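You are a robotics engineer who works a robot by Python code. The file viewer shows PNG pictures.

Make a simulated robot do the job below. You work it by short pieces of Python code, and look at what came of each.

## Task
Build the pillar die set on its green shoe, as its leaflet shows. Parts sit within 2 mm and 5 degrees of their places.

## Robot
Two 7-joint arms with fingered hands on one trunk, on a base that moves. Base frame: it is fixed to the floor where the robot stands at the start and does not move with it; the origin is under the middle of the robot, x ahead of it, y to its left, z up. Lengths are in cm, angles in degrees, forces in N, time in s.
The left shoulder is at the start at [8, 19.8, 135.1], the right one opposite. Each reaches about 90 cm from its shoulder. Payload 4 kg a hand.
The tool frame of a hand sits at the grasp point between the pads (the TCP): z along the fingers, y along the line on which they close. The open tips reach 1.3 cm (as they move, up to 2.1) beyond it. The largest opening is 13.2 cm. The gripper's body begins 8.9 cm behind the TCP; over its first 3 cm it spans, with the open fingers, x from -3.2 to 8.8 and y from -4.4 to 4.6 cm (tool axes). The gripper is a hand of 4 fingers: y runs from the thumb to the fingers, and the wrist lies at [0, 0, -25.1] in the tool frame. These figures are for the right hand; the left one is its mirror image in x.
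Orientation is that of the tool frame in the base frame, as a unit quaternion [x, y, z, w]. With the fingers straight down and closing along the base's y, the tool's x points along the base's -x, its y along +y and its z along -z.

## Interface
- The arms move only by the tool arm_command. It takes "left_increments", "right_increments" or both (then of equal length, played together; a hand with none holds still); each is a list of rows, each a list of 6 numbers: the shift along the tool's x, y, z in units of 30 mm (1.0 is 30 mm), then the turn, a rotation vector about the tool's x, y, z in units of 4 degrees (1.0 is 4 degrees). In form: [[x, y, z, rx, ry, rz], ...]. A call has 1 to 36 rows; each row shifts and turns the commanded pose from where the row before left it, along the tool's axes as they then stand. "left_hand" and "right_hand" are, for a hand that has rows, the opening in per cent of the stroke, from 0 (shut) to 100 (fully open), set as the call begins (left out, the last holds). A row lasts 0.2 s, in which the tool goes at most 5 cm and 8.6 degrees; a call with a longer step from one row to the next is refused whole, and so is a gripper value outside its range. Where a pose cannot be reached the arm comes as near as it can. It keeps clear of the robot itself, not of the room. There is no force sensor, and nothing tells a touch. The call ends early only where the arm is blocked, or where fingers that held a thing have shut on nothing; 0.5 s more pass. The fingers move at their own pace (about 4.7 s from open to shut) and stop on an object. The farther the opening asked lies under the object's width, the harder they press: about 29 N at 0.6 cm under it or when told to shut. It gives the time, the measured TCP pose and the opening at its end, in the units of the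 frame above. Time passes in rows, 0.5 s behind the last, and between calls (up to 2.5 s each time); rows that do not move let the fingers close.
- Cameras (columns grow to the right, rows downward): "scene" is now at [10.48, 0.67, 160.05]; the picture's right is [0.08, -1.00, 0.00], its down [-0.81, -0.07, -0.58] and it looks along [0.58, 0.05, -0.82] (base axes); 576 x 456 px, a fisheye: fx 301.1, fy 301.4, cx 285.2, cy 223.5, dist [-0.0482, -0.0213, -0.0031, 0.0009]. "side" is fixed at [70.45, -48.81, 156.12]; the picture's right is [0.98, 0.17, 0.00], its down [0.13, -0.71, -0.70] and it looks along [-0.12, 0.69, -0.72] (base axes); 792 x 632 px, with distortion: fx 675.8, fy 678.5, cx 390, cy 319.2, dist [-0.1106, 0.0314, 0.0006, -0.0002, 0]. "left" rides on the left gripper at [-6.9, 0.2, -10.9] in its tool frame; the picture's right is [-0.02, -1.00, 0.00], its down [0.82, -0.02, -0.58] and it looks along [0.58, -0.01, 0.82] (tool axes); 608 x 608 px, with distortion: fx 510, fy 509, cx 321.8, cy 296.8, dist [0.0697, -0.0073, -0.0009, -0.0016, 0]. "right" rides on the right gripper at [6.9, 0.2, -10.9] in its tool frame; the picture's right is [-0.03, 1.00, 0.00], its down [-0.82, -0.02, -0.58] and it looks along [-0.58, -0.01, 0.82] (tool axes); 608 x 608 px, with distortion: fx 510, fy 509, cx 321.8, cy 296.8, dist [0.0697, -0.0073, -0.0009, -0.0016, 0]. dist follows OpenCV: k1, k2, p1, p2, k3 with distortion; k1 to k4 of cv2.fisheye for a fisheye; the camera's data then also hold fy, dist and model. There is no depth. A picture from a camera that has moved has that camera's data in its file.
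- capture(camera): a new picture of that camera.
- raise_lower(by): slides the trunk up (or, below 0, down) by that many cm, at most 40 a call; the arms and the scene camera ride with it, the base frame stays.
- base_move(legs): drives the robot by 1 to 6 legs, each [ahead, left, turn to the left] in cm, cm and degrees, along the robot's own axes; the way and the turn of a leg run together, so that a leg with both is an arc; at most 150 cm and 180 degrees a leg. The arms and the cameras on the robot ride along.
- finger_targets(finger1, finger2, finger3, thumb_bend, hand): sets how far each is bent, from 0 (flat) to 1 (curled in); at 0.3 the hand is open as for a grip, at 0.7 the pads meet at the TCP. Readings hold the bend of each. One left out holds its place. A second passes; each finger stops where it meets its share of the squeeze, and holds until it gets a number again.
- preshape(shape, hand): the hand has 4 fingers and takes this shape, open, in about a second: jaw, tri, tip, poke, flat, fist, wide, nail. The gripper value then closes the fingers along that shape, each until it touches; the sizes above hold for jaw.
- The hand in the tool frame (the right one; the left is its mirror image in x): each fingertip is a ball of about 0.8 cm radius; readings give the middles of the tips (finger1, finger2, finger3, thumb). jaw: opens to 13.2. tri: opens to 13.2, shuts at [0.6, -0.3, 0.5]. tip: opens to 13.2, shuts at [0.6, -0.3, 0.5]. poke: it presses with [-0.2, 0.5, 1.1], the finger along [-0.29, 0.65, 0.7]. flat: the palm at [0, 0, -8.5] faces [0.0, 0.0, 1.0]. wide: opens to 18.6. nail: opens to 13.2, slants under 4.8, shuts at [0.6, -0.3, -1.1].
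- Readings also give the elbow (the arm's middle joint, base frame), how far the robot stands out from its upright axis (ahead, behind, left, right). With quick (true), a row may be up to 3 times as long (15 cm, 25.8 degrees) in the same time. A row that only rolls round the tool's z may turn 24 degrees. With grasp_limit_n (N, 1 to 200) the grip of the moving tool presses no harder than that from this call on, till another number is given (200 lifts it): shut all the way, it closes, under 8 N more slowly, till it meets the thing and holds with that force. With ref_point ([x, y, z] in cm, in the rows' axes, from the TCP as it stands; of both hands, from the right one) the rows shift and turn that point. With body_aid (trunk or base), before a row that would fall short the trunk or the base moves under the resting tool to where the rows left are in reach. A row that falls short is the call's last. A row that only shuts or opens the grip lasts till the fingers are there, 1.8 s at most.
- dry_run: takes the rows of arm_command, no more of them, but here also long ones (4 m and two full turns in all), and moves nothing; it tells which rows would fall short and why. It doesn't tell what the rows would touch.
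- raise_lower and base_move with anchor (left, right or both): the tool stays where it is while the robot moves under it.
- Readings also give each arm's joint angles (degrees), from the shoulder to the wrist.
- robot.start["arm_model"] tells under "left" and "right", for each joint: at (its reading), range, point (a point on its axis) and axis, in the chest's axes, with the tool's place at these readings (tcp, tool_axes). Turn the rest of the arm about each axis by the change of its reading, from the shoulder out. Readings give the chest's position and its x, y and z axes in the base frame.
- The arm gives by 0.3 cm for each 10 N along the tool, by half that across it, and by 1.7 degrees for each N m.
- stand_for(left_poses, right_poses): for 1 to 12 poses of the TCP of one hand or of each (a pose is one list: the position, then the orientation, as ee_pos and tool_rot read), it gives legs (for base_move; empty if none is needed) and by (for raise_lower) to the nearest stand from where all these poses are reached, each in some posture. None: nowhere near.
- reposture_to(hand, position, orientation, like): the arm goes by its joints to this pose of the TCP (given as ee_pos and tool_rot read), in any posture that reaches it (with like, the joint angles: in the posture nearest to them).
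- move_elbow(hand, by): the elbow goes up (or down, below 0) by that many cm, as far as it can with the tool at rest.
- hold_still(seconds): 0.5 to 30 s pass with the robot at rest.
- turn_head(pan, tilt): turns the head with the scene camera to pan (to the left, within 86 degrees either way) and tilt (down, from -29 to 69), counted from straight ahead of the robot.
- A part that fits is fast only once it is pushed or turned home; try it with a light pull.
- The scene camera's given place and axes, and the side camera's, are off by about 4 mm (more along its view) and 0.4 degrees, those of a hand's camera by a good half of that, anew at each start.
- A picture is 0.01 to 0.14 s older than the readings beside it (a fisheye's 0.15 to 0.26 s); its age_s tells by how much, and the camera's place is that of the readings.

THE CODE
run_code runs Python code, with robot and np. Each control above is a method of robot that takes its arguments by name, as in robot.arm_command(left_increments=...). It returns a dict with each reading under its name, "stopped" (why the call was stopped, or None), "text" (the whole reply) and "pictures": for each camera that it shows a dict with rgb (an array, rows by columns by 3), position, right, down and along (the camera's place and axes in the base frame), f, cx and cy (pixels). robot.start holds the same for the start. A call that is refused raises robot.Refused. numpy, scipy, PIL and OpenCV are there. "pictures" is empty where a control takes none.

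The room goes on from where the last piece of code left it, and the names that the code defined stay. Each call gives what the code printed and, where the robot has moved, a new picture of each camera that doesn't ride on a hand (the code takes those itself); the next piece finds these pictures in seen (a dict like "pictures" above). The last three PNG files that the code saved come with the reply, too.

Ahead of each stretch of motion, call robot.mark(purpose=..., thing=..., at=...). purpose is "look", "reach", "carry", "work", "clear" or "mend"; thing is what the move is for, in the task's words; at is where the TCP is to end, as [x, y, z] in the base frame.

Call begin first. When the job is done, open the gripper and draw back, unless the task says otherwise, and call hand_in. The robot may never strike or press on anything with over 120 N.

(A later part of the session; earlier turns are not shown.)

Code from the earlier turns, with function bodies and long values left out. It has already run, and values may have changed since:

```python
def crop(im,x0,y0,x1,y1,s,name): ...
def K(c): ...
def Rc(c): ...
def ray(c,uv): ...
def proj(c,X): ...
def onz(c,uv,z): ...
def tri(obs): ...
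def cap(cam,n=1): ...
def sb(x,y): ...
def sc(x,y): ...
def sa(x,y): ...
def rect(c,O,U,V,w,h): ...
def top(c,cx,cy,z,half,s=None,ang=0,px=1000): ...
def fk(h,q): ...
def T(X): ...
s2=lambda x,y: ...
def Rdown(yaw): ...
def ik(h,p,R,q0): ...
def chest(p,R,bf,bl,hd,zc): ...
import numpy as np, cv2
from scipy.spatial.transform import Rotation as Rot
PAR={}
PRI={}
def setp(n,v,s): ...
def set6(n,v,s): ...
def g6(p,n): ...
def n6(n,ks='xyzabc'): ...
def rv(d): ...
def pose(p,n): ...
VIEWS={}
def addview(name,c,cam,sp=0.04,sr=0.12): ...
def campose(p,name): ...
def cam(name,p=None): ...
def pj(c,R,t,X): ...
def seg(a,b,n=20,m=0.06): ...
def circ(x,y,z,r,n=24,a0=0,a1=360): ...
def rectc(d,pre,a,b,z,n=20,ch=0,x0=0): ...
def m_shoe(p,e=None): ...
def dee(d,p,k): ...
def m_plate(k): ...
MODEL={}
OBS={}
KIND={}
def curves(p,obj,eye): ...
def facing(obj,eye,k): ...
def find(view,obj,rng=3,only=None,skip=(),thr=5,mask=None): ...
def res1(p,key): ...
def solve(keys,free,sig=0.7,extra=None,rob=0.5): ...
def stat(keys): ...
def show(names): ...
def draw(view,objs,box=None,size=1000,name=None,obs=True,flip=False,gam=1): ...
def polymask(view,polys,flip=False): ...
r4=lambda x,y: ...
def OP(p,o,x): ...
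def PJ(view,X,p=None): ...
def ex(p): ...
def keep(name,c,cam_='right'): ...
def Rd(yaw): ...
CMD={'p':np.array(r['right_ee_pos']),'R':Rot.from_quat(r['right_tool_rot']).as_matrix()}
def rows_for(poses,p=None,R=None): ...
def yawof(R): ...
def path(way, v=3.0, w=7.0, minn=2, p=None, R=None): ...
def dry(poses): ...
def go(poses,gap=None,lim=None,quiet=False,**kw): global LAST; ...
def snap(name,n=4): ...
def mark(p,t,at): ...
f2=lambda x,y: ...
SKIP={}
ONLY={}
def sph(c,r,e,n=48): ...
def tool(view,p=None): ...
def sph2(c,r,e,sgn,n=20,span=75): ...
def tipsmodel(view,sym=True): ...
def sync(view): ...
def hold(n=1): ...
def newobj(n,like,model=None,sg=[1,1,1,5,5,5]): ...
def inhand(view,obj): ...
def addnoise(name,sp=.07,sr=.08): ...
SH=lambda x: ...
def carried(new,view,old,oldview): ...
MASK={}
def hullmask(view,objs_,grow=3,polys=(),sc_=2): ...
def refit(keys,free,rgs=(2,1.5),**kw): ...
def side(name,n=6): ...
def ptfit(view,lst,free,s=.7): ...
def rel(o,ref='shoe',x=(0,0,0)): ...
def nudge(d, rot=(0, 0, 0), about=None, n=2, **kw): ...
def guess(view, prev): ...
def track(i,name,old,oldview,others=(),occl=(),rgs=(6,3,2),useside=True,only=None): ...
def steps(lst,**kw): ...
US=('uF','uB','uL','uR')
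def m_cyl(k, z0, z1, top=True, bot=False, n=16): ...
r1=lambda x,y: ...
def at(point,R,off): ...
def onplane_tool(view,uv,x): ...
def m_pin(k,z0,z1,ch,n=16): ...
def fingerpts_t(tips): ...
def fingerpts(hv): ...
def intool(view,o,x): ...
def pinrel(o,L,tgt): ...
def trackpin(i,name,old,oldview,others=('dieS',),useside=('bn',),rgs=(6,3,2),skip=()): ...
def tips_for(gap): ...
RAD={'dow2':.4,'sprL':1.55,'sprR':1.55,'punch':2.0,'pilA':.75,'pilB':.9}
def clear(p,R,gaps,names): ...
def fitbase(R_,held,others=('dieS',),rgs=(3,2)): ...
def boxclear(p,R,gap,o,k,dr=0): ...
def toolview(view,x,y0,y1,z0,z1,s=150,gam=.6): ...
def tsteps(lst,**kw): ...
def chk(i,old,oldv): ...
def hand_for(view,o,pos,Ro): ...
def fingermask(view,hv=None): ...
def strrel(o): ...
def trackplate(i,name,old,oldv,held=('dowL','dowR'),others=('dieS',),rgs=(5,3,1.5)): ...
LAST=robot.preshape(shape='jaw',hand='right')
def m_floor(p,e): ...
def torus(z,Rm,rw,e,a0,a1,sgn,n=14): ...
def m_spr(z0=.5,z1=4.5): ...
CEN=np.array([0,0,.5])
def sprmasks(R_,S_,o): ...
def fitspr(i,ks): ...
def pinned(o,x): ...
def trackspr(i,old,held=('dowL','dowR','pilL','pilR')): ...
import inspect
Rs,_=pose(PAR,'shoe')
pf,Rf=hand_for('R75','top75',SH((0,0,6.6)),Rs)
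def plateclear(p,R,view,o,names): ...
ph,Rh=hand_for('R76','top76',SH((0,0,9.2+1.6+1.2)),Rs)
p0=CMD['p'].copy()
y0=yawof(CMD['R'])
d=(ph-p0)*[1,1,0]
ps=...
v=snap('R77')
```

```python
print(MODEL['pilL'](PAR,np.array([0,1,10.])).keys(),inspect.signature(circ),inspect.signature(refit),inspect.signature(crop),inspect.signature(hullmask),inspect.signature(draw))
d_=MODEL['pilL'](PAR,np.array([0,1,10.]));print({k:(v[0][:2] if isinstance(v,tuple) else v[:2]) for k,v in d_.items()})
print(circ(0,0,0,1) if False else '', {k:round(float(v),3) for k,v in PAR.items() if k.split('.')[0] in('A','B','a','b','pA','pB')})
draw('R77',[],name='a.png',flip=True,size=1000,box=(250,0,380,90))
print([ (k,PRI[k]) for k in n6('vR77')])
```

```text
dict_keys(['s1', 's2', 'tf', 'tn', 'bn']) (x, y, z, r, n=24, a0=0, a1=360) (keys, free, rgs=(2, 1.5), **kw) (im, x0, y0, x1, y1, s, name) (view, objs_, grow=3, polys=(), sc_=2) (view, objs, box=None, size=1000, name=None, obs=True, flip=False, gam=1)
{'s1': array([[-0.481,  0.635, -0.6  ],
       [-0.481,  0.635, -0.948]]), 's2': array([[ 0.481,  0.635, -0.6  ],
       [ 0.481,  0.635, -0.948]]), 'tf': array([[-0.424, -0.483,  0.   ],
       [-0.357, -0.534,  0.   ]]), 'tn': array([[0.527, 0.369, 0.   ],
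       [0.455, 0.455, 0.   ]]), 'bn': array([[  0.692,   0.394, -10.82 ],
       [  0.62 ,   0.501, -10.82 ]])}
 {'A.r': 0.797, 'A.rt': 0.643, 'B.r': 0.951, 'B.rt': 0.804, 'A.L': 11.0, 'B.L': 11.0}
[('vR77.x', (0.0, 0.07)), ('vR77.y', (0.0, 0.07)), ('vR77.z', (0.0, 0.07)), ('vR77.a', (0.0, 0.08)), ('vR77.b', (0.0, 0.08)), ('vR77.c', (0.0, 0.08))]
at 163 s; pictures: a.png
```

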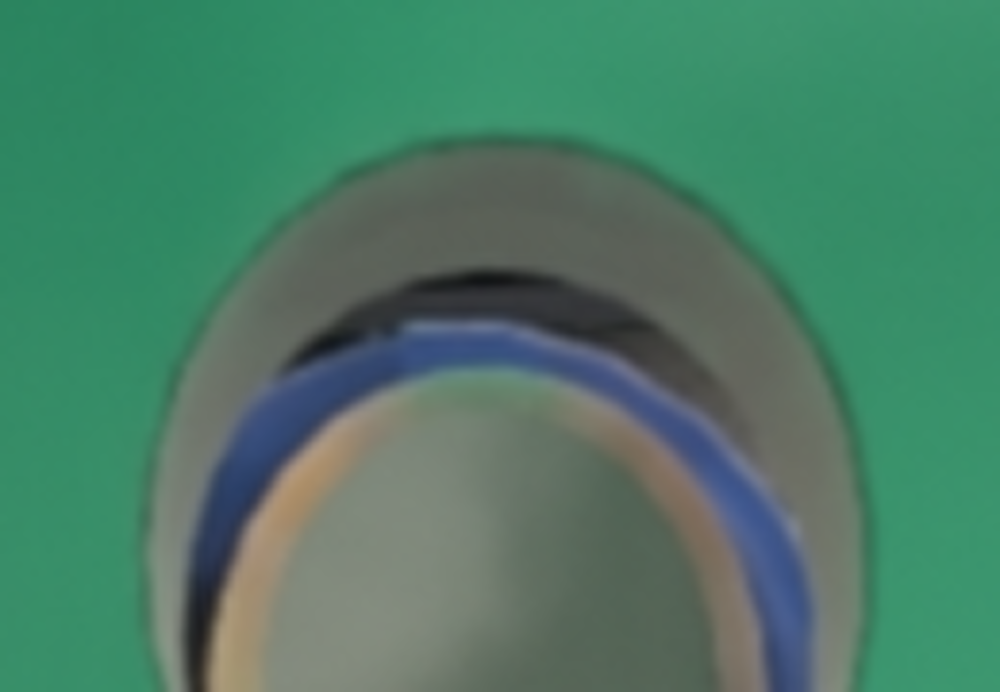

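```python
newobj('ptL','pilL');MODEL['ptL']=lambda p,e:{'rim':circ(0,0,-.155,.797,72)};KIND.pop('ptL',None)
newobj('ptR','pilR');MODEL['ptR']=lambda p,e:{'rim':circ(0,0,-.15,.951,72)};KIND.pop('ptR',None)
def toprel(o):
    Rs,_=pose(PAR,'shoe');a,b=OP(PAR,o,[(0,6.2,-1.6),(0,-6.2,-1.6)])
    eL=(a-g6(PAR,'pilL')[:3])@Rs;eR=(b-g6(PAR,'pilR')[:3])@Rs
    print('eL',eL,'eR',eR,'rel',rel(o));return eL,eR,rel(o)[1]
def fittop(i,rgs=(4,2.5,1.5)):
    R_,S_,o='R%d'%i,'S%d'%i,'top%d'%i
    for k in n6('v'+R_,'xyz'): PRI[k]=(PRI[k][0],.15)
    for k in n6('v'+R_,'abc'): PRI[k]=(PRI[k][0],.15)
    MASK[R_,o]=fingermask(R_)
    MASK[S_,o]=fingermask(S_,R_)|(np.arange(632)[:,None]<PJ(S_,OP(PAR,o,(0,4.4,0)))[0,1])
    c=PJ(S_,OP(PAR,o,(0,6.2,0)))[0];yy,xx=np.mgrid[:632,:792];MASK[S_,o]&=~((np.hypot(xx-c[0],yy-c[1])<8.5)&(yy>c[1]-3))
    refit([(R_,o),(S_,o),(R_,'ptL')],n6('v'+R_)+n6(o),rgs=rgs)
    print(inhand(R_,o)[1],tool(R_)[1]-CMD['p'],g6(PAR,'v'+R_))
    draw(R_,[o,'ptL'],name='a.png',flip=True,size=900,box=(250,0,380,90));draw(S_,[o,'pilR'],name='b.png',size=1000)
    return toprel(o)
eL,eR,rot=fittop(77)
```

```text
R77/top77:122,0.19 S77/top77:124,0.17 R77/ptL:35,0.15
[-0.725  0.058 -0.443] [ 0.008 -0.042 -0.221] [ 0.049  0.113  0.058  0.011  0.006 -0.072]
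eL [-0.005 -0.046  0.992] eR [ 0.013 -0.062  0.966] rel (array([-0.011, -0.05 , 11.78 ]), array([ 0.115, -0.001,  0.088]))
at 163 s; pictures: a.png, b.png
```

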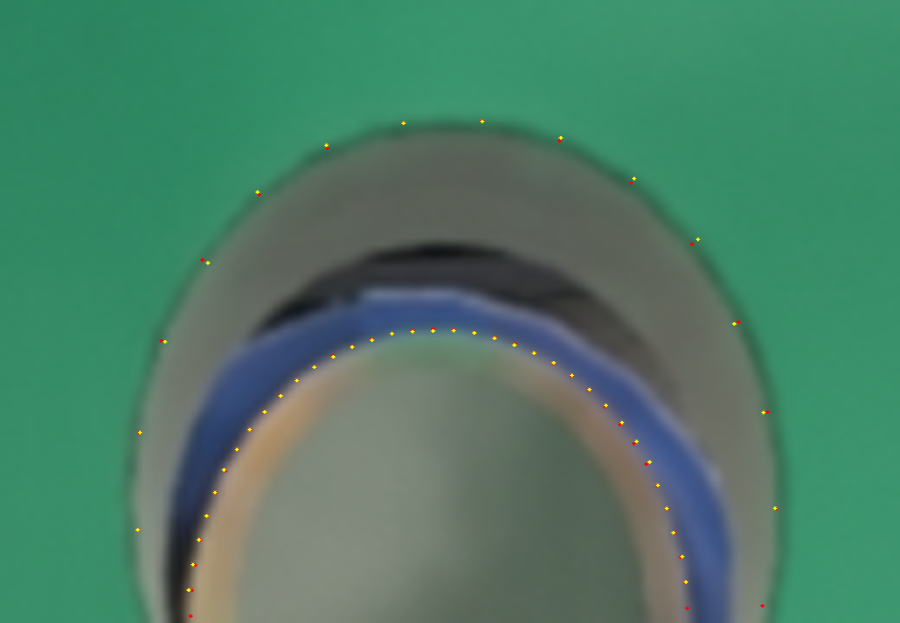

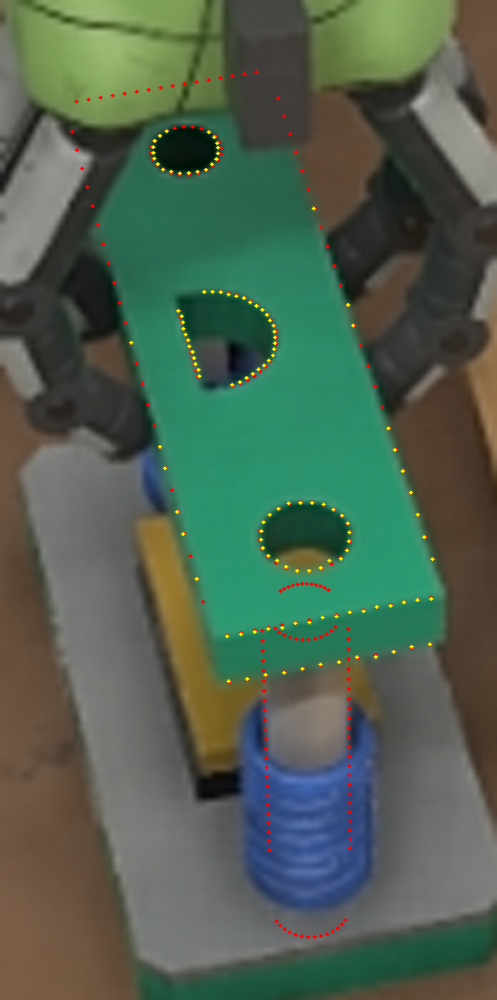

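```python
def tracktop(i,old):
    R_='R%d'%i;v=snap(R_);v['near']=True;side('S%d'%i,10);guess(R_,'R%d'%old);carried('top%d'%i,R_,'top%d'%old,'R%d'%old)
    return fittop(i,rgs=(5,3,2,1.5))
nudge((0,.06,-.85),n=3)
eL,eR,rot=tracktop(78,77)
```

```text
t 164.0 stopped None cmd [56.673 11.161 92.838] -66.48 err [ 0.117  0.109 -0.318] [-0.008  0.163  0.153] gap 4.45 q [-9.5, -27.9, 54.3, 90.6, 109.5, 160.2, 114.8] chest 135.45
R78 mount [  6.862   0.137 -11.002] [ 27.442  27.865 -88.286] vs cmd [  6.904   0.3   -10.691] [ 27.306  27.889 -88.101]
R78/top78:122,0.19 S78/top78:126,0.17 R78/ptL:27,0.12
[-0.728  0.057 -0.442] [ 0.042  0.033 -0.197] [-0.097  0.055 -0.038 -0.01   0.042 -0.026]
eL [0.049 0.068 0.173] eR [0.083 0.052 0.129] rel (array([ 0.051,  0.062, 10.952]), array([ 0.199, -0.028,  0.164]))
at 164 s; pictures: scene, side, a.png, b.png
```

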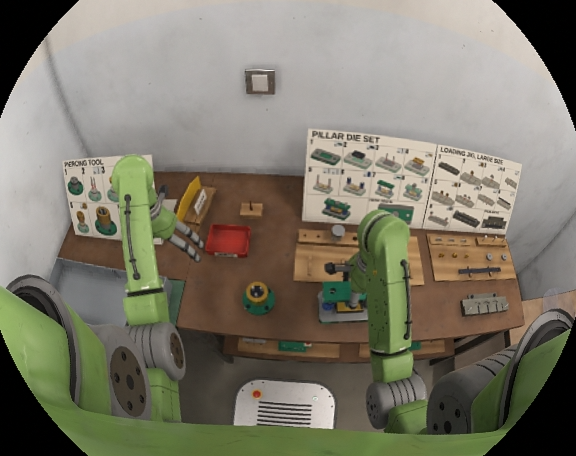

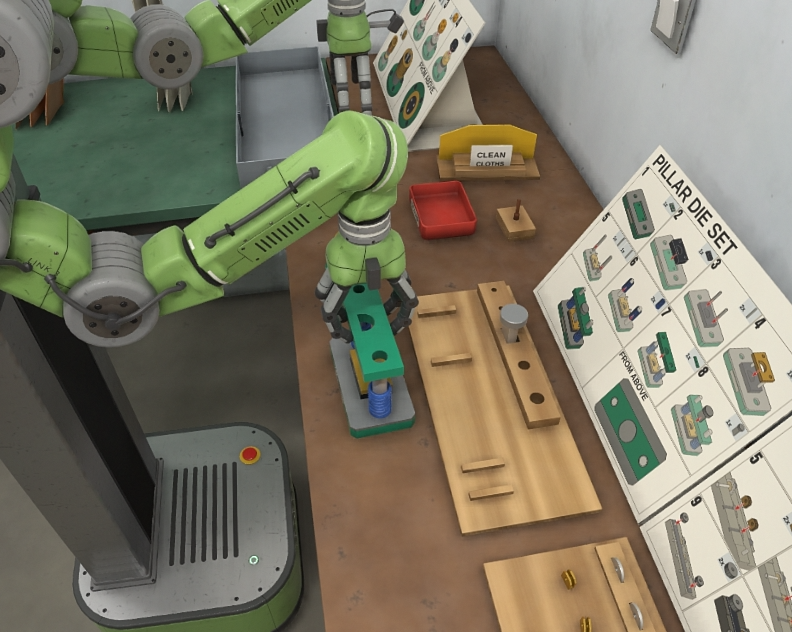

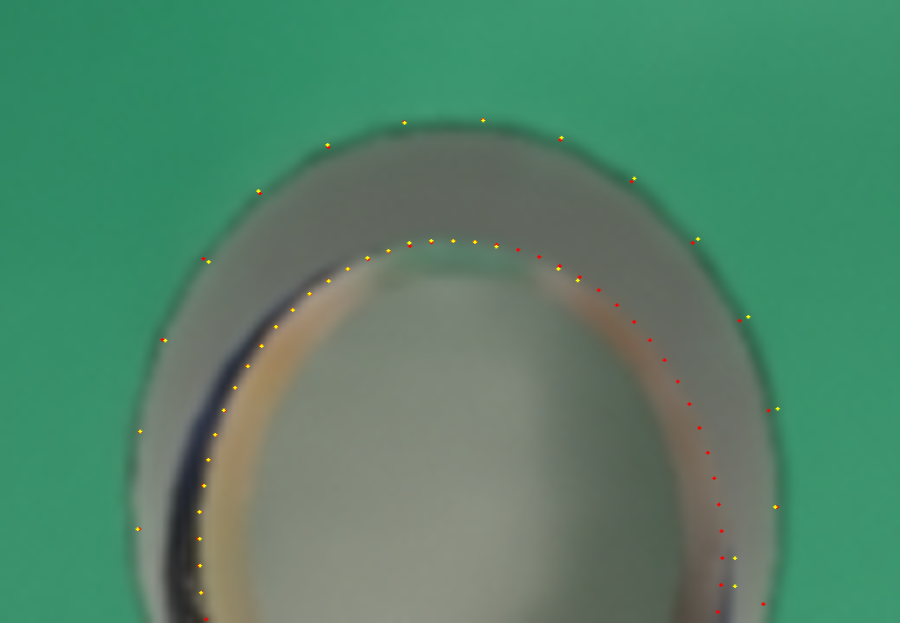

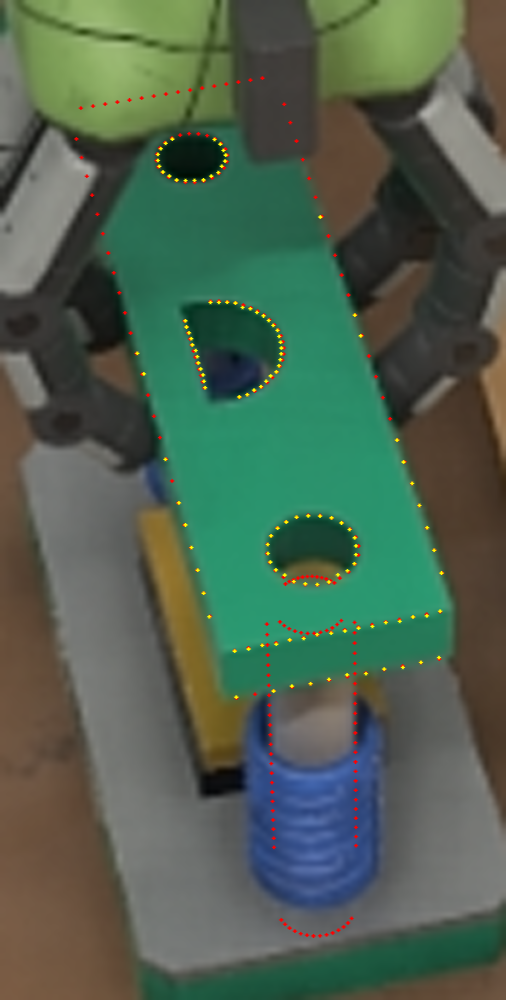

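```python
steps([(-.06,-.06,-.12),(0,0,-.2),(0,0,-.25),(0,0,-.3),(0,0,-.3),(0,0,-.3)])
eL,eR,rot=tracktop(79,78);print(LAST['right_fingertips'])
```

```text
t 165.6 stopped None cmd [56.643 11.082 91.368] -66.48 err [ 0.027 -0.092 -0.358] [0.025 0.005 0.153] gap 4.45 q [-9.3, -28.4, 52.6, 89.7, 117.5, 151.1, 122.6] chest 135.93
R79 mount [  6.956   0.211 -10.995] [ 27.253  28.033 -88.225] vs cmd [  6.856   0.182 -10.64 ] [ 27.266  27.964 -88.083]
R79/top79:122,0.26 S79/top79:129,0.25 R79/ptL:31,0.71
[-0.72   0.06  -0.444] [ 0.042 -0.107 -0.173] [-0.005  0.156 -0.053 -0.007  0.114 -0.189]
eL [-0.044 -0.115 -1.283] eR [-0.061 -0.131 -1.302] rel (array([-0.066, -0.117,  9.508]), array([ 0.085,  0.061, -0.076]))
[[1.86, 3.02, 0.42], [-1.84, 2.97, 0.59], [-1.78, -2.84, 0.59], [1.81, -2.85, 0.47]]
at 166 s; pictures: scene, side, a.png, b.png
```

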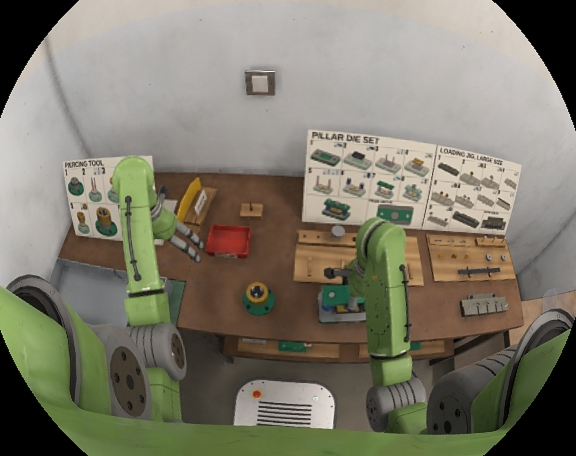

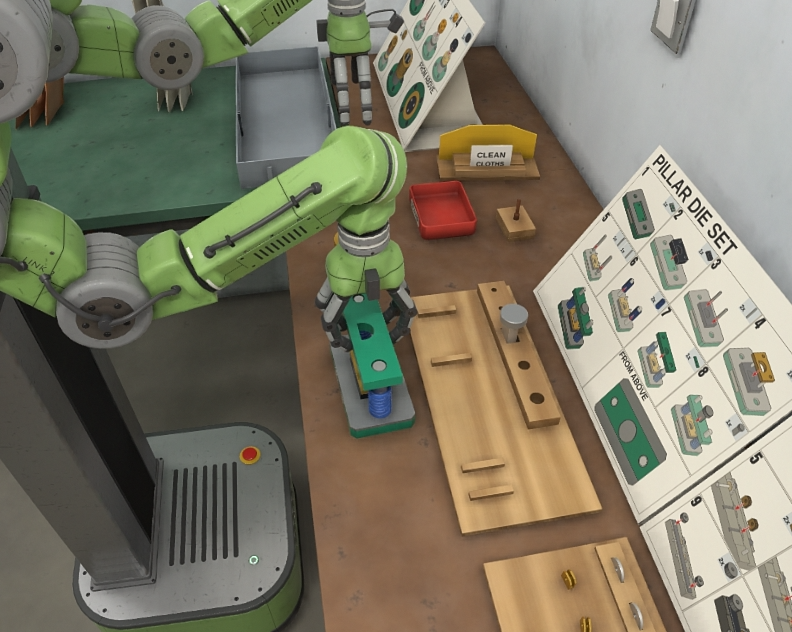

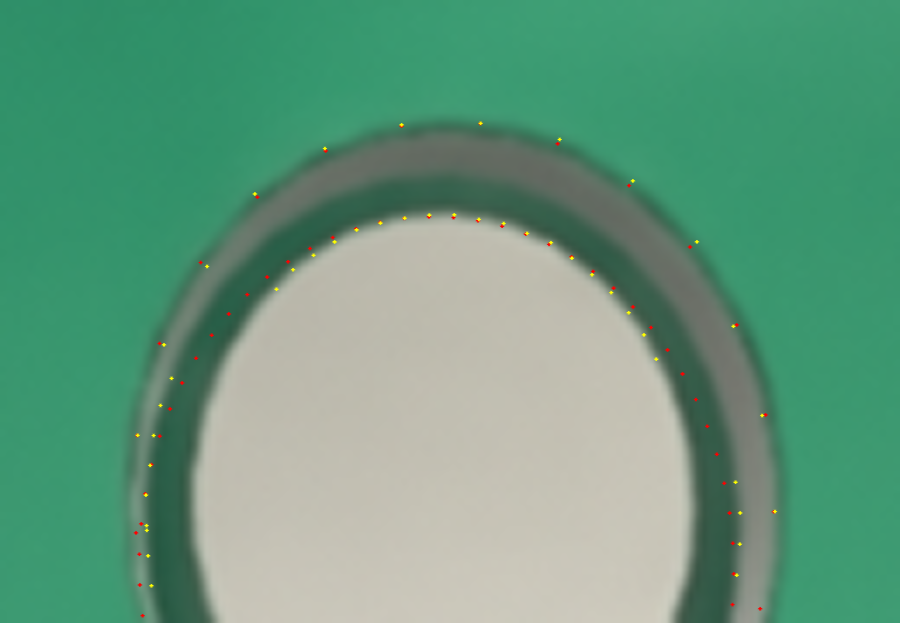

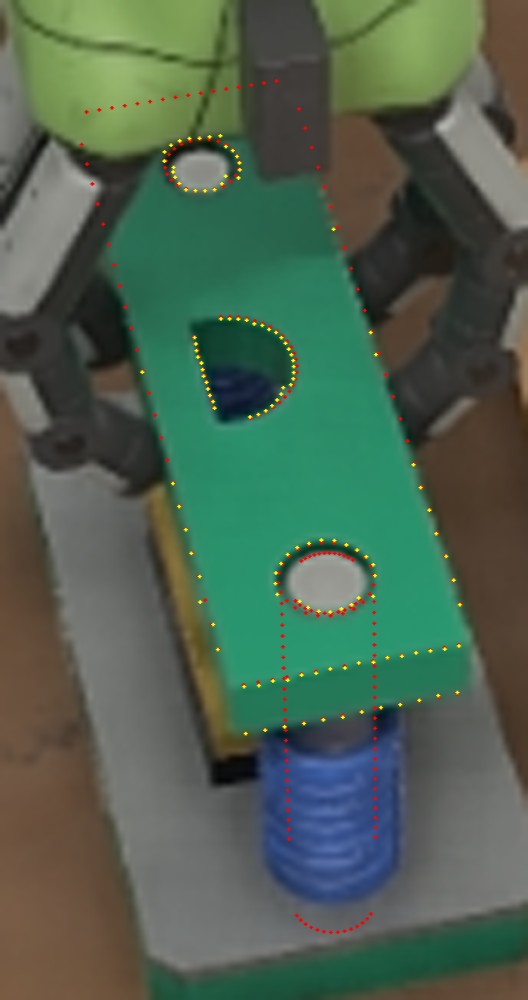

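```python
MODEL['ptL']=lambda p,e:{'rim':circ(0,0,0,.643,72)}
steps([(0,0,-.35),(0,0,-.55),(0,0,-.6),(0,0,-.55),(0,0,-.4),(0,0,-.25),(0,0,-.15)])
R_='R80';v=snap(R_);v['near']=True;side('S80',10);guess(R_,'R78');carried('top80',R_,'top78','R78')
def fittop2(i,rgs=(4,2.5,1.5)):
    R_,S_,o='R%d'%i,'S%d'%i,'top%d'%i
    for k in n6('v'+R_): PRI[k]=(PRI[k][0],.15)
    MASK[R_,o]=fingermask(R_)|hullmask(R_,['pilR'],grow=4);SKIP[R_,o]=US+('hL','hR')
    MASK[S_,o]=fingermask(S_,R_)|(np.arange(632)[:,None]<PJ(S_,OP(PAR,o,(0,4.4,0)))[0,1]);SKIP[S_,o]=('hL','hR')
    refit([(R_,o),(S_,o),(R_,'ptL')],n6('v'+R_)+n6(o),rgs=rgs)
    print(inhand(R_,o)[1],tool(R_)[1]-CMD['p'],g6(PAR,'v'+R_))
    draw(R_,[o,'ptL'],name='a.png',flip=True,size=1000,box=(0,0,608,608));draw(S_,[o,'pilR','shoe'],name='b.png',size=1000)
    return toprel(o)
eL,eR,rot=fittop2(80);print(LAST['right_fingertips'])
```

```text
t 167.5 stopped None cmd [56.643 11.082 88.518] -66.48 err [ 0.067  0.048 -0.188] [0.025 0.005 0.153] gap 4.45 q [-9.4, -25.2, 44.4, 91.8, 123.0, 144.3, 128.2] chest 135.93
R80 mount [  6.926   0.156 -10.745] [ 27.367  28.003 -88.25 ] vs cmd [  6.938   0.218 -10.56 ] [ 27.379  27.934 -88.109]
R80/top80:65,0.28 S80/top80:84,0.20 R80/ptL:58,0.11
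[-0.662  0.052 -0.503] [ 0.055 -0.005 -0.331] [-0.011  0.059  0.005  0.153  0.081 -0.079]
eL [-0.023  0.025 -4.258] eR [ 0.009  0.009 -4.22 ] rel (array([-0.019,  0.03 ,  6.561]), array([-0.182,  0.105,  0.154]))
[[1.86, 3.02, 0.42], [-1.84, 2.97, 0.59], [-1.78, -2.84, 0.59], [1.81, -2.85, 0.47]]
at 167 s; pictures: scene, side, a.png, b.png
```

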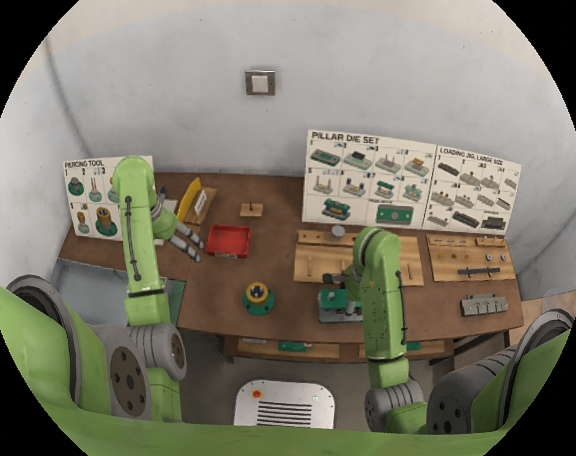

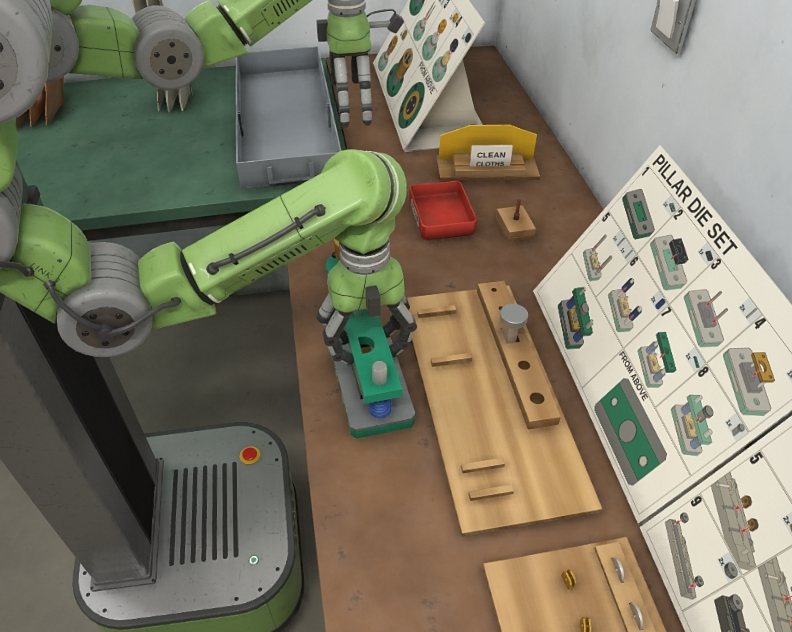

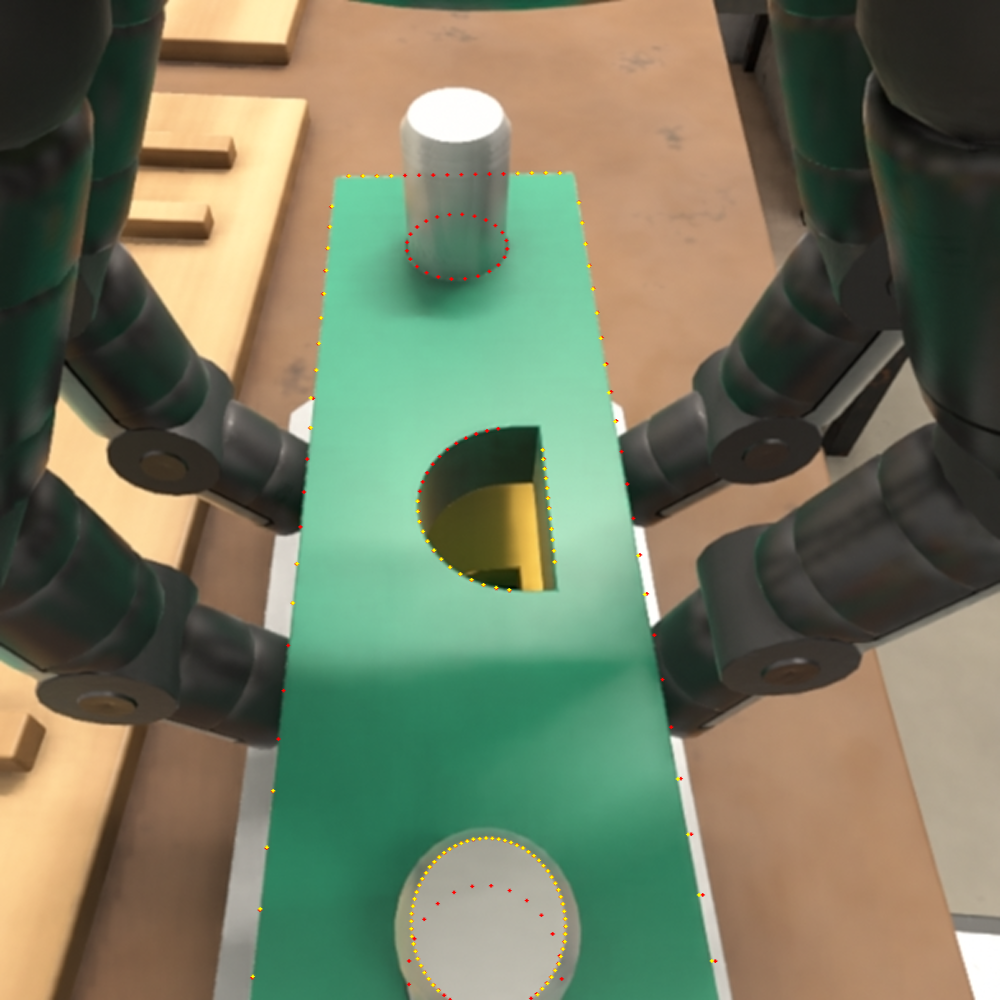

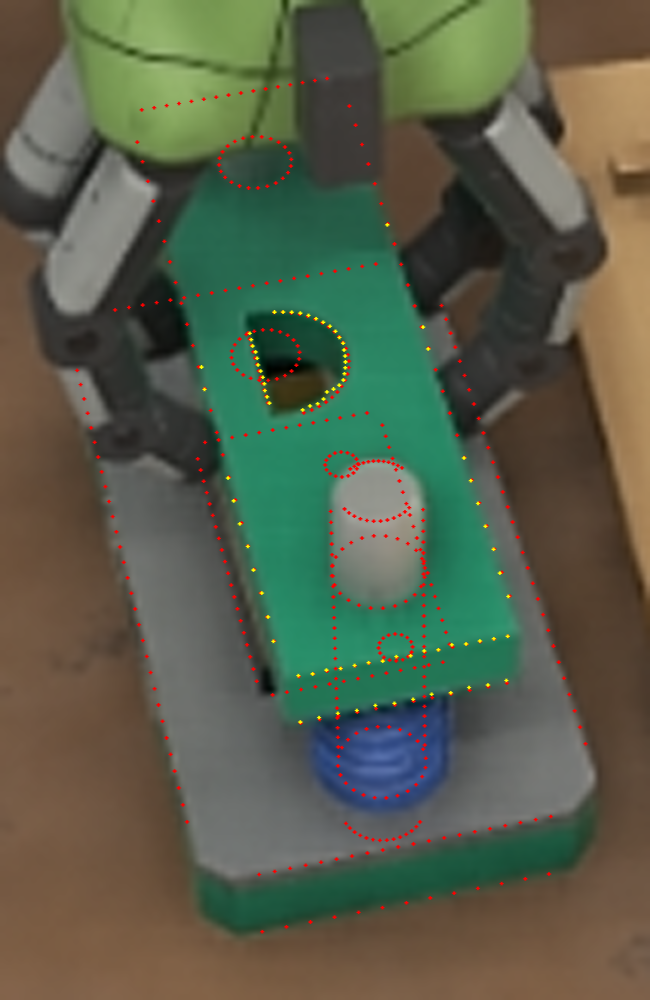

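```python
from PIL import Image, ImageDraw
c=g6(PAR,'punch')[:3];tiles=[];names=[]
for k,v in VIEWS.items():
    if not k.startswith('R'): continue
    try: uv=PJ(k,np.array([c+[dx,dy,dz] for dx in(-2.4,2.4) for dy in(-2.4,2.4) for dz in(0.2,-5)]))
    except Exception as e: continue
    m=uv.mean(0)
    if 10<m[0]<598 and 10<m[1]<598 and np.ptp(uv,axis=0).max()<500:
        h=np.ptp(uv,axis=0).max()/2
        im=Image.fromarray(np.clip(v['rgb'],0,255).astype(np.uint8)).crop((int(m[0]-h),int(m[1]-h),int(m[0]+h),int(m[1]+h))).resize((200,200),Image.BICUBIC).rotate(180)
        ImageDraw.Draw(im).text((2,2),k,fill=(255,0,0));tiles.append(im);names.append(k)
W=8;sheet=Image.new('RGB',(200*W,200*((len(tiles)+W-1)//W)))
for i,t in enumerate(tiles): sheet.paste(t,(200*(i%W),200*(i//W)))
sheet.save('a.png');print(names)
```

```text
['R1', 'R2', 'R13', 'R14', 'R19', 'R20', 'R21', 'R22', 'R44', 'R45', 'R46', 'R47', 'R48', 'R49', 'R50', 'R54', 'R55', 'R56', 'R57', 'R58', 'R59', 'R61', 'R62', 'R63', 'R64', 'R65', 'R66', 'R70', 'R71']
at 167 s; pictures: a.png
```

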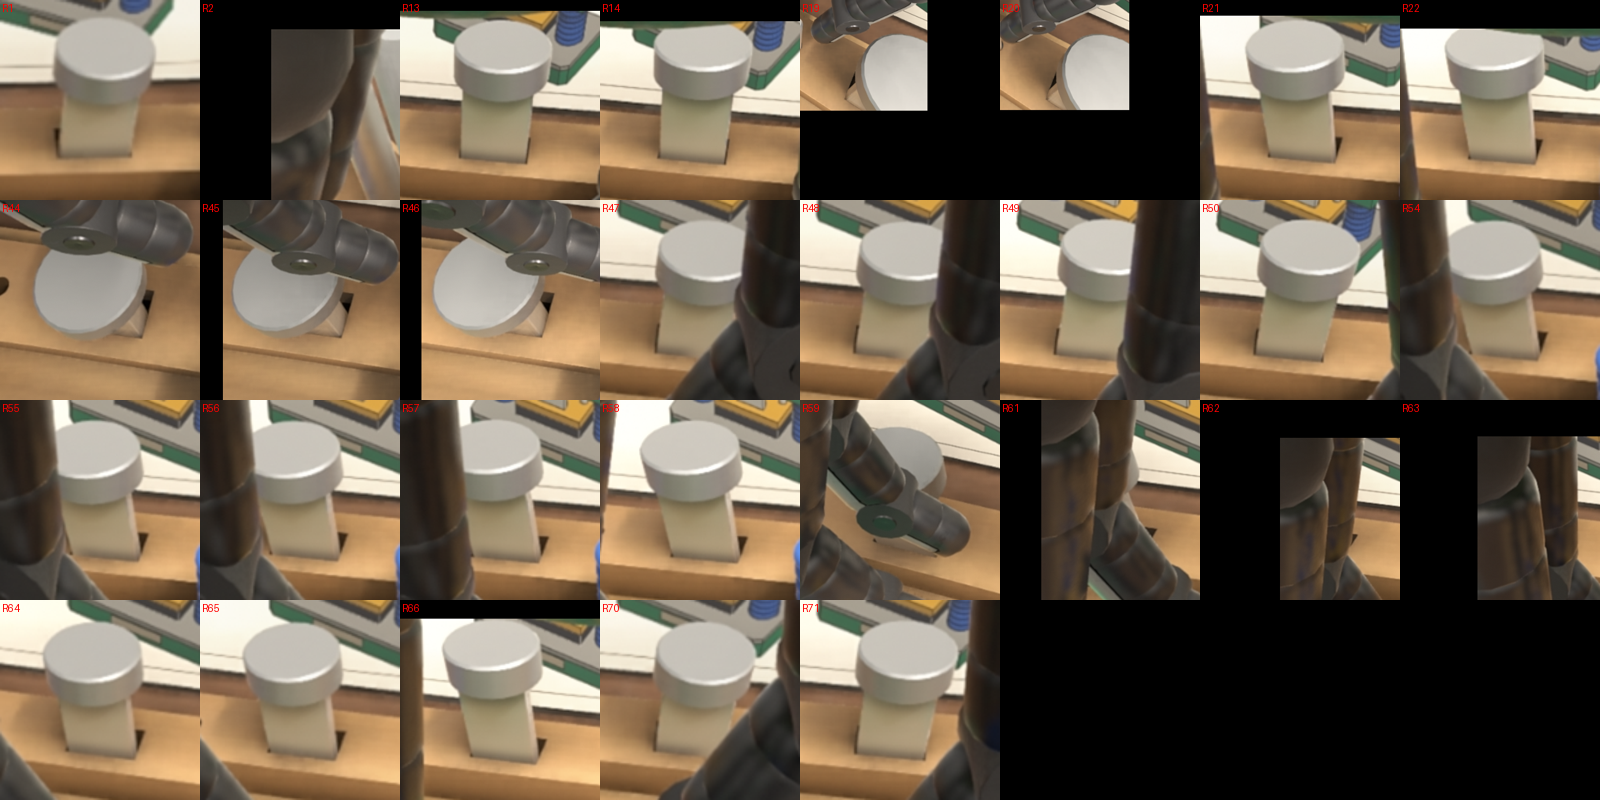

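```python
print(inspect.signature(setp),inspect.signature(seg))
for k,v,s in [('P.r',1.95,.2),('P.c',.08,.02),('P.h',1.25,.3),('P.f',-.9,.4),('P.w',1.5,.1),('P.k',4.55,.3),('P.L',6.4,.3)]: PAR[k]=v;PRI[k]=(v,s)
def m_punch(p,e):
    r,c,h,f,w,k,L=[p['P.'+s] for s in 'r c h f w k L'.split()]
    a=np.arctan2(e[1],e[0]);D=np.hypot(e[0],e[1]);b=np.arccos(min(1,r/D));d={};A=np.degrees(a)
    for nm,s in(('s1',1),('s2',-1)):
        x,y=r*np.cos(a+s*b),r*np.sin(a+s*b);d[nm]=seg((x,y,-.3),(x,y,-h+.25),8,0)
    t=np.radians(np.linspace(A+105,A+255,24));u=np.c_[np.cos(t),np.sin(t)]
    vis=(u@np.array(e[:2])-r+e[2])>0
    d['tf']=np.c_[u*np.where(vis,r,r-c)[:,None],np.where(vis,-c,0)]
    d['bn']=circ(0,0,-h,r,18,A-55,A+55)
    d['eL']=seg((f,w,-h-1.5),(f,w,-k+.3),10,0);d['eR']=seg((f,-w,-h-1.5),(f,-w,-k+.3),10,0)
    d['k']=seg((f-.06,-w+.2,-k),(f-.06,w-.2,-k),14,0)
    d['lL']=seg((f,w,-k),(f,w,-L+.3),10,0);d['lR']=seg((f,-w,-k),(f,-w,-L+.3),10,0);d['fb']=seg((f,-w+.2,-L),(f,w-.2,-L),14,0)
    return d
MODEL['punch']=m_punch;KIND.pop('punch',None)
set6('punch',[76.1,21.25,87.34,0,0,19.7],[1,1,1,.5,.5,5])
vs=['R13','R21','R50','R58','R64','R66','R71','S80']
def sheet_(vs,objs,name='a.png',W=4,sz=400):
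    sheet=Image.new('RGB',(sz*W,sz*((len(vs)+W-1)//W)))
    for i,k in enumerate(vs):
        draw(k,objs,name='/tmp/_t.jpg',flip=k[0]=='R',size=sz);sheet.paste(Image.open('/tmp/_t.jpg'),(sz*(i%W),sz*(i//W)))
    sheet.save(name)
for k in vs: OBS.pop((k,'punch'),None)
sheet_(vs,['punch'],sz=450)
```

```text
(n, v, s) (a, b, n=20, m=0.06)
at 167 s; pictures: a.png
```

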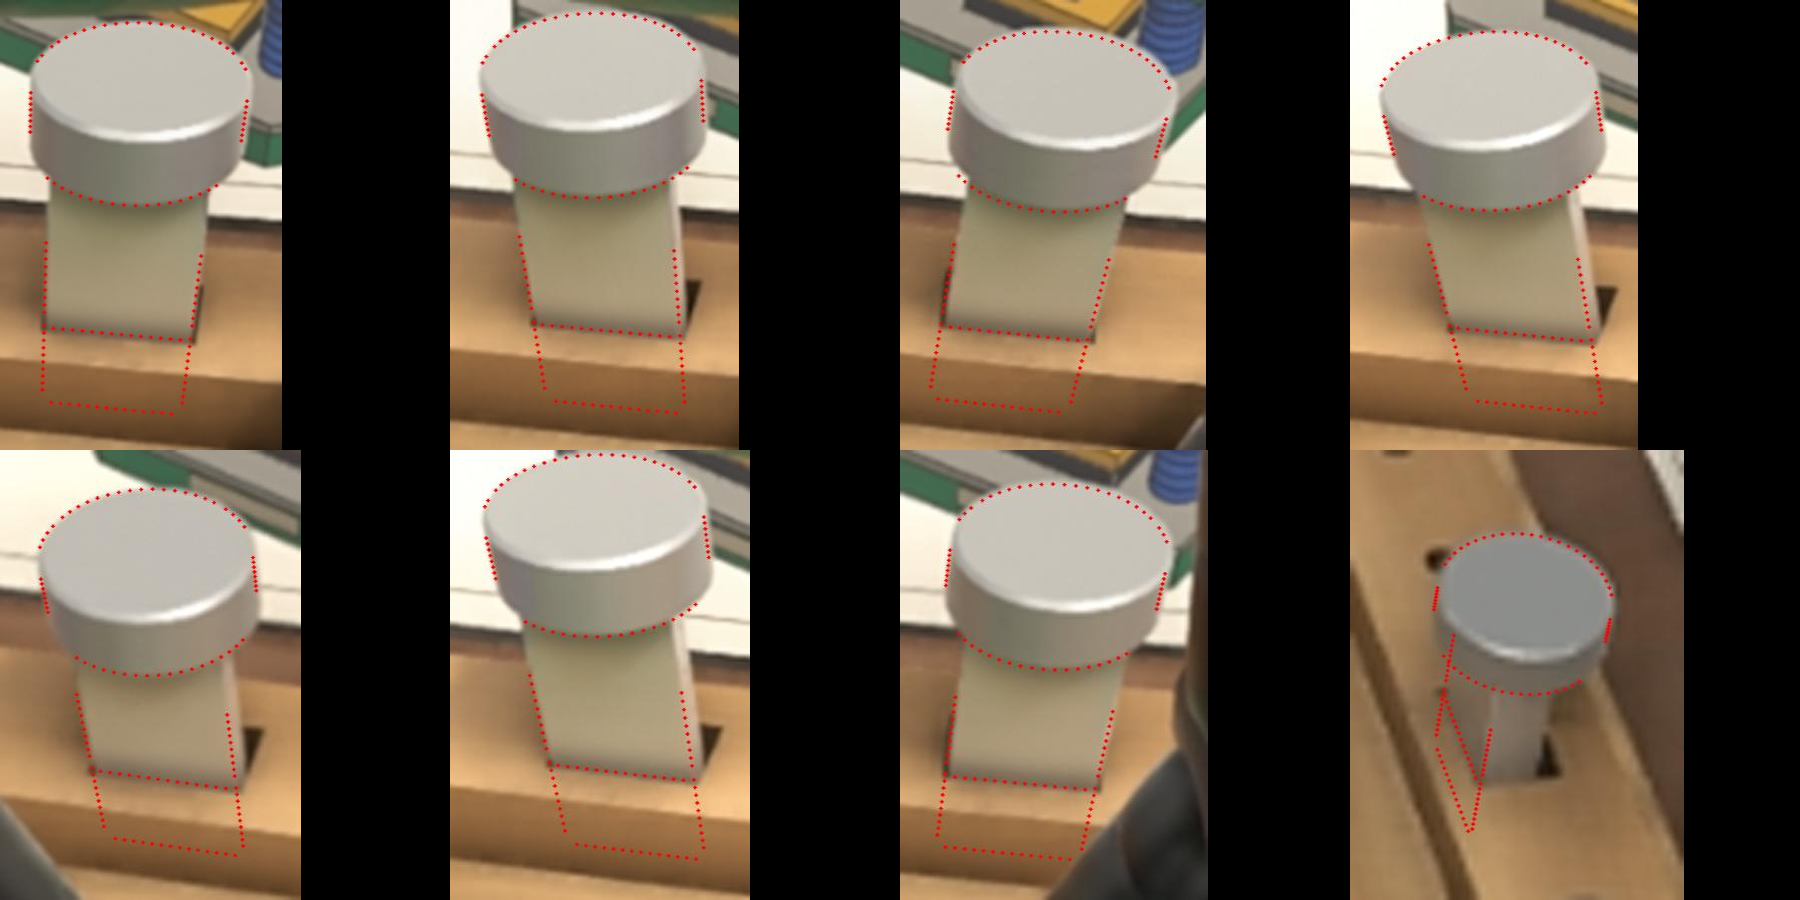

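```python
LOW=('lL','lR','fb')
for k in vs:
    Ro,t=pose(PAR,'punch');e=(VIEWS[k]['position']-t)@Ro
    SKIP[k,'punch']=LOW+(('eR',) if e[1]<-1.5 and k[0]=='R' else ())+(('eL',) if e[1]>1.5 else ())+(('k','eL') if k[0]=='S' else ())
    ONLY.pop((k,'punch'),None);MASK.pop((k,'punch'),None);print(k,e)
refit([(k,'punch') for k in vs],n6('punch')+['P.r','P.h','P.f','P.w','P.k'],rgs=(2.5,2,1.5))
print(g6(PAR,'punch'),{k:round(float(v),3) for k,v in PAR.items() if k.startswith('P.')})
sheet_(['R13','R50','R58','R66','R44','R45','R19','S80'],['punch'],sz=450)
```

```text
R13 [-25.843  -1.751  12.82 ]
R21 [-25.475  -7.459  12.69 ]
R50 [-27.272   2.     14.05 ]
R58 [-26.262 -10.576  14.21 ]
R64 [-28.061 -10.973  20.29 ]
R66 [-28.051 -11.359  14.04 ]
R71 [-28.615   1.334  17.21 ]
S80 [-28.936 -64.055  68.78 ]
R13/punch:78,0.32 R21/punch:79,0.18 R50/punch:78,0.57 R58/punch:81,0.37 R64/punch:76,0.25 R66/punch:69,0.12 R71/punch:85,0.26 S80/punch:51,0.24
[76.099 21.202 87.367 -0.378 -0.241 18.696] {'P.r': 1.995, 'P.rt': 1.85, 'P.c': 0.08, 'P.h': 1.192, 'P.f': -0.927, 'P.w': 1.511, 'P.k': 4.648, 'P.L': 6.4}
at 167 s; pictures: a.png
```

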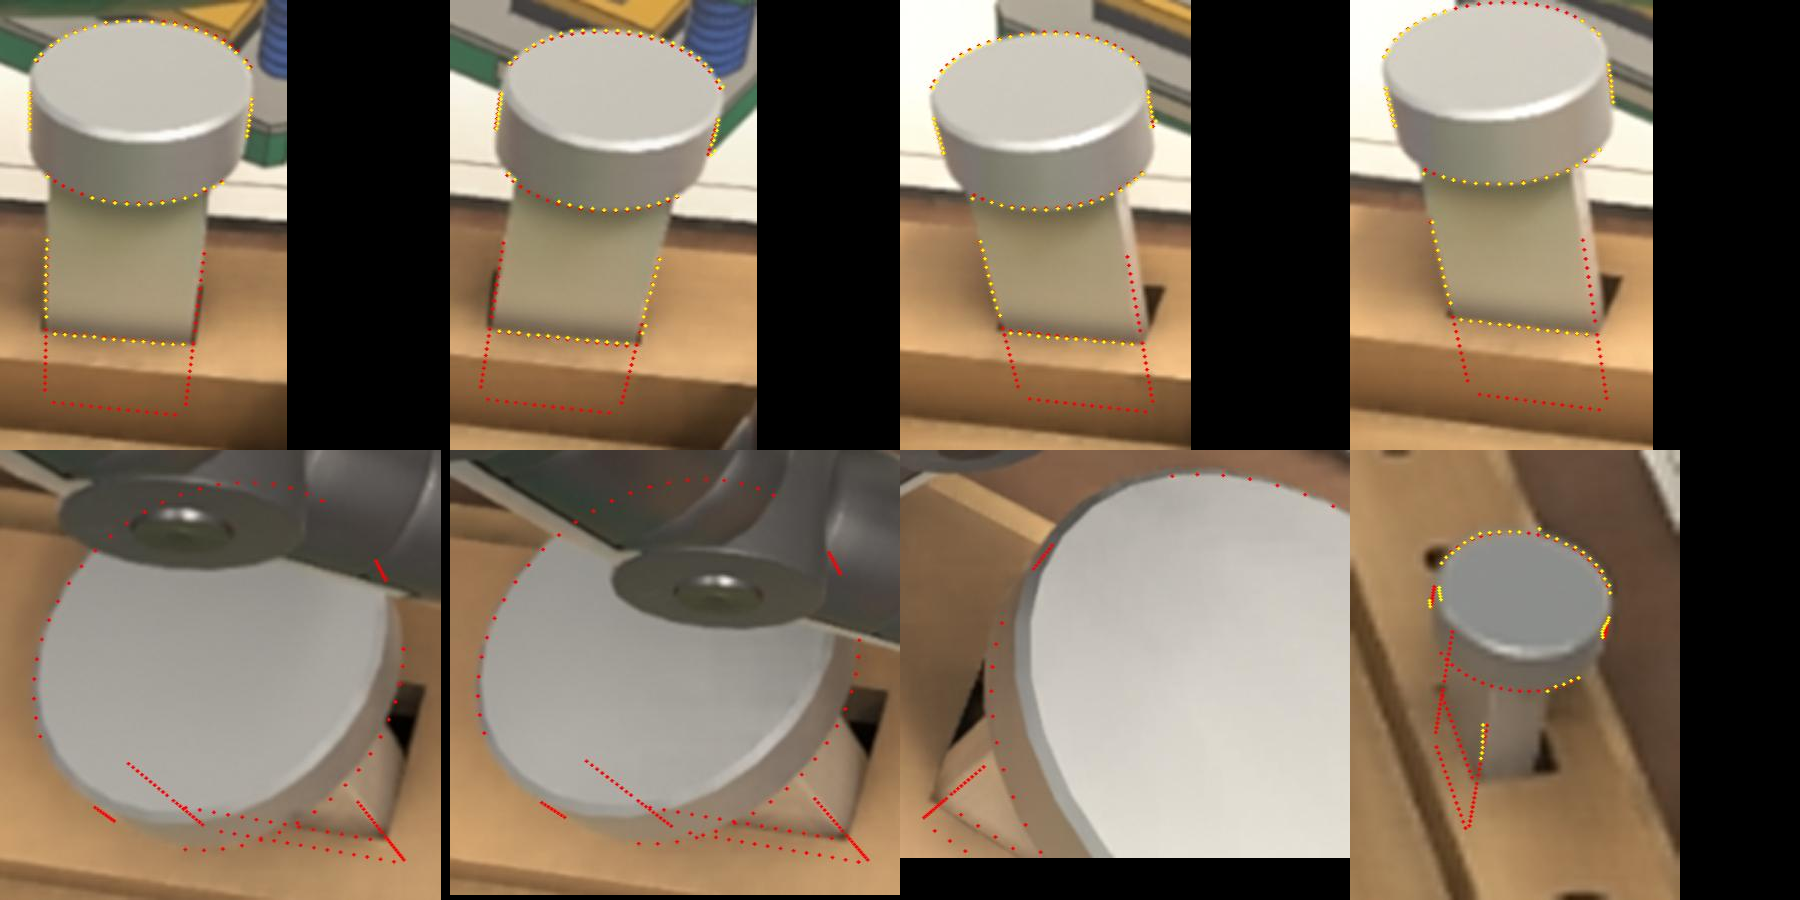

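```python
print({k:round(float(v),3) for k,v in PAR.items() if k[:3] in('s.D','d.D','t.D')})
Rg=Rd(19.5);pg=at(OP(PAR,'punch',(0,0,-.53))[0],Rg,CEN);print(pg)
p0=CMD['p'].copy();y0=yawof(CMD['R']);d=(pg-p0)*[1,1,0]
def topunch():
    p0=CMD['p'].copy()
    return path([(p0+[0,0,2.6],Rd(y0)),(p0+d*.04+[0,0,5.2],Rd(y0+10)),(p0+d*.4+[0,0,6],Rd(y0+40)),(p0+d*.9+[0,0,4.5],Rd(y0+78)),(pg+[0,0,2.4],Rg)],v=2.6)
ps=topunch()
for p,R in ps: print(p,round(yawof(R),1),clear(p,R,[4.2,6.2],['pilR','pilL','punch']),boxclear(p,R,6.2,'top80','t').min())
dry(ps)
Rp=Rd(23.8);pp=at(SH((-.255,0,7.8-.53+.25)),Rp,CEN)
for g in [1.9,2.6,3.2,3.8]: print(g,clear(pp,Rp,[g],['pilR','pilL']),boxclear(pp,Rp,g,'top80','t'))
```

```text
{'d.Dx': -0.792, 'd.Dr': 1.54, 'd.Df': -1.254, 't.Dx': -0.79, 't.Dr': 1.536, 't.Df': -1.254}
[76.101 21.198 87.337]
[56.643 11.082 89.401] -66.5 {'pilR': 3.99, 'pilL': 2.98, 'punch': 14.3, 'leaf': 25.62} 0.44423633558159914
[56.643 11.082 91.137] -66.5 {'pilR': 3.99, 'pilL': 2.98, 'punch': 14.8, 'leaf': 26.5} 1.4729807338969017
[57.079 11.309 93.235] -60.3 {'pilR': 3.78, 'pilL': 3.16, 'punch': 15.25, 'leaf': 27.02} 3.2491513324052343
[57.914 11.743 93.908] -52.8 {'pilR': 3.42, 'pilL': 3.57, 'punch': 14.57, 'leaf': 26.48} 3.8391732994452106
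[59.276 12.451 94.189] -46.0 {'pilR': 3.03, 'pilL': 3.63, 'punch': 13.31, 'leaf': 25.27} 4.123156756032515
[61.008 13.352 94.381] -39.3 {'pilR': 3.41, 'pilL': 4.11, 'punch': 11.66, 'leaf': 23.72} 4.318471728336311
[62.87  14.32  94.489] -32.5 {'pilR': 4.77, 'pilL': 5.16, 'punch': 10.0, 'leaf': 22.04} 4.437468471808542
[64.625 15.232 94.517] -25.7 {'pilR': 6.52, 'pilL': 6.54, 'punch': 8.62, 'leaf': 20.49} 4.907152849001168
[66.373 16.141 94.461] -18.7 {'pilR': 7.67, 'pilL': 8.15, 'punch': 7.43, 'leaf': 18.95} 5.974488680350898
[68.209 17.096 94.313] -11.5 {'pilR': 9.22, 'pilL': 10.03, 'punch': 6.41, 'leaf': 17.34} 7.537660132350438
[70.055 18.055 94.067] -4.4 {'pilR': 11.07, 'pilL': 12.06, 'punch': 5.64, 'leaf': 15.71} 9.39811018675428
[71.831 18.979 93.721] 2.4 {'pilR': 13.04, 'pilL': 14.08, 'punch': 5.03, 'leaf': 14.13} 11.365339517512668
[73.457 19.824 93.27 ] 8.7 {'pilR': 14.96, 'pilL': 15.99, 'punch': 4.54, 'leaf': 12.66} 13.274429013297679
[74.858 20.552 92.322] 14.4 {'pilR': 16.62, 'pilL': 17.45, 'punch': 3.63, 'leaf': 11.14} 14.90108852047033
[75.733 21.007 90.57 ] 18.0 {'pilR': 17.62, 'pilL': 18.22, 'punch': 2.07, 'leaf': 9.62} 15.857806918526146
[76.101 21.198 89.737] 19.5 {'pilR': 18.09, 'pilL': 18.5, 'punch': 1.48, 'leaf': 8.94} 16.322941496885257
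every row is in reach
right fingertips at the last pose, as now bent (base frame): [[73.4, 23.5, 89.1], [76.8, 24.7, 89.2], [78.8, 19.1, 89.1], [75.4, 17.9, 89.1]]
1.9 {'pilR': 1.33, 'pilL': 1.49, 'leaf': 27.94} [0.09  0.097 0.086 0.079]
2.6 {'pilR': 1.12, 'pilL': 1.28, 'leaf': 27.92} [0.091 0.098 0.085 0.078]
3.2 {'pilR': 0.95, 'pilL': 1.11, 'leaf': 27.9} [0.092 0.099 0.084 0.077]
3.8 {'pilR': 0.75, 'pilL': 0.91, 'leaf': 27.88} [0.093 0.1   0.083 0.076]
at 167 s; pictures: scene, side
```

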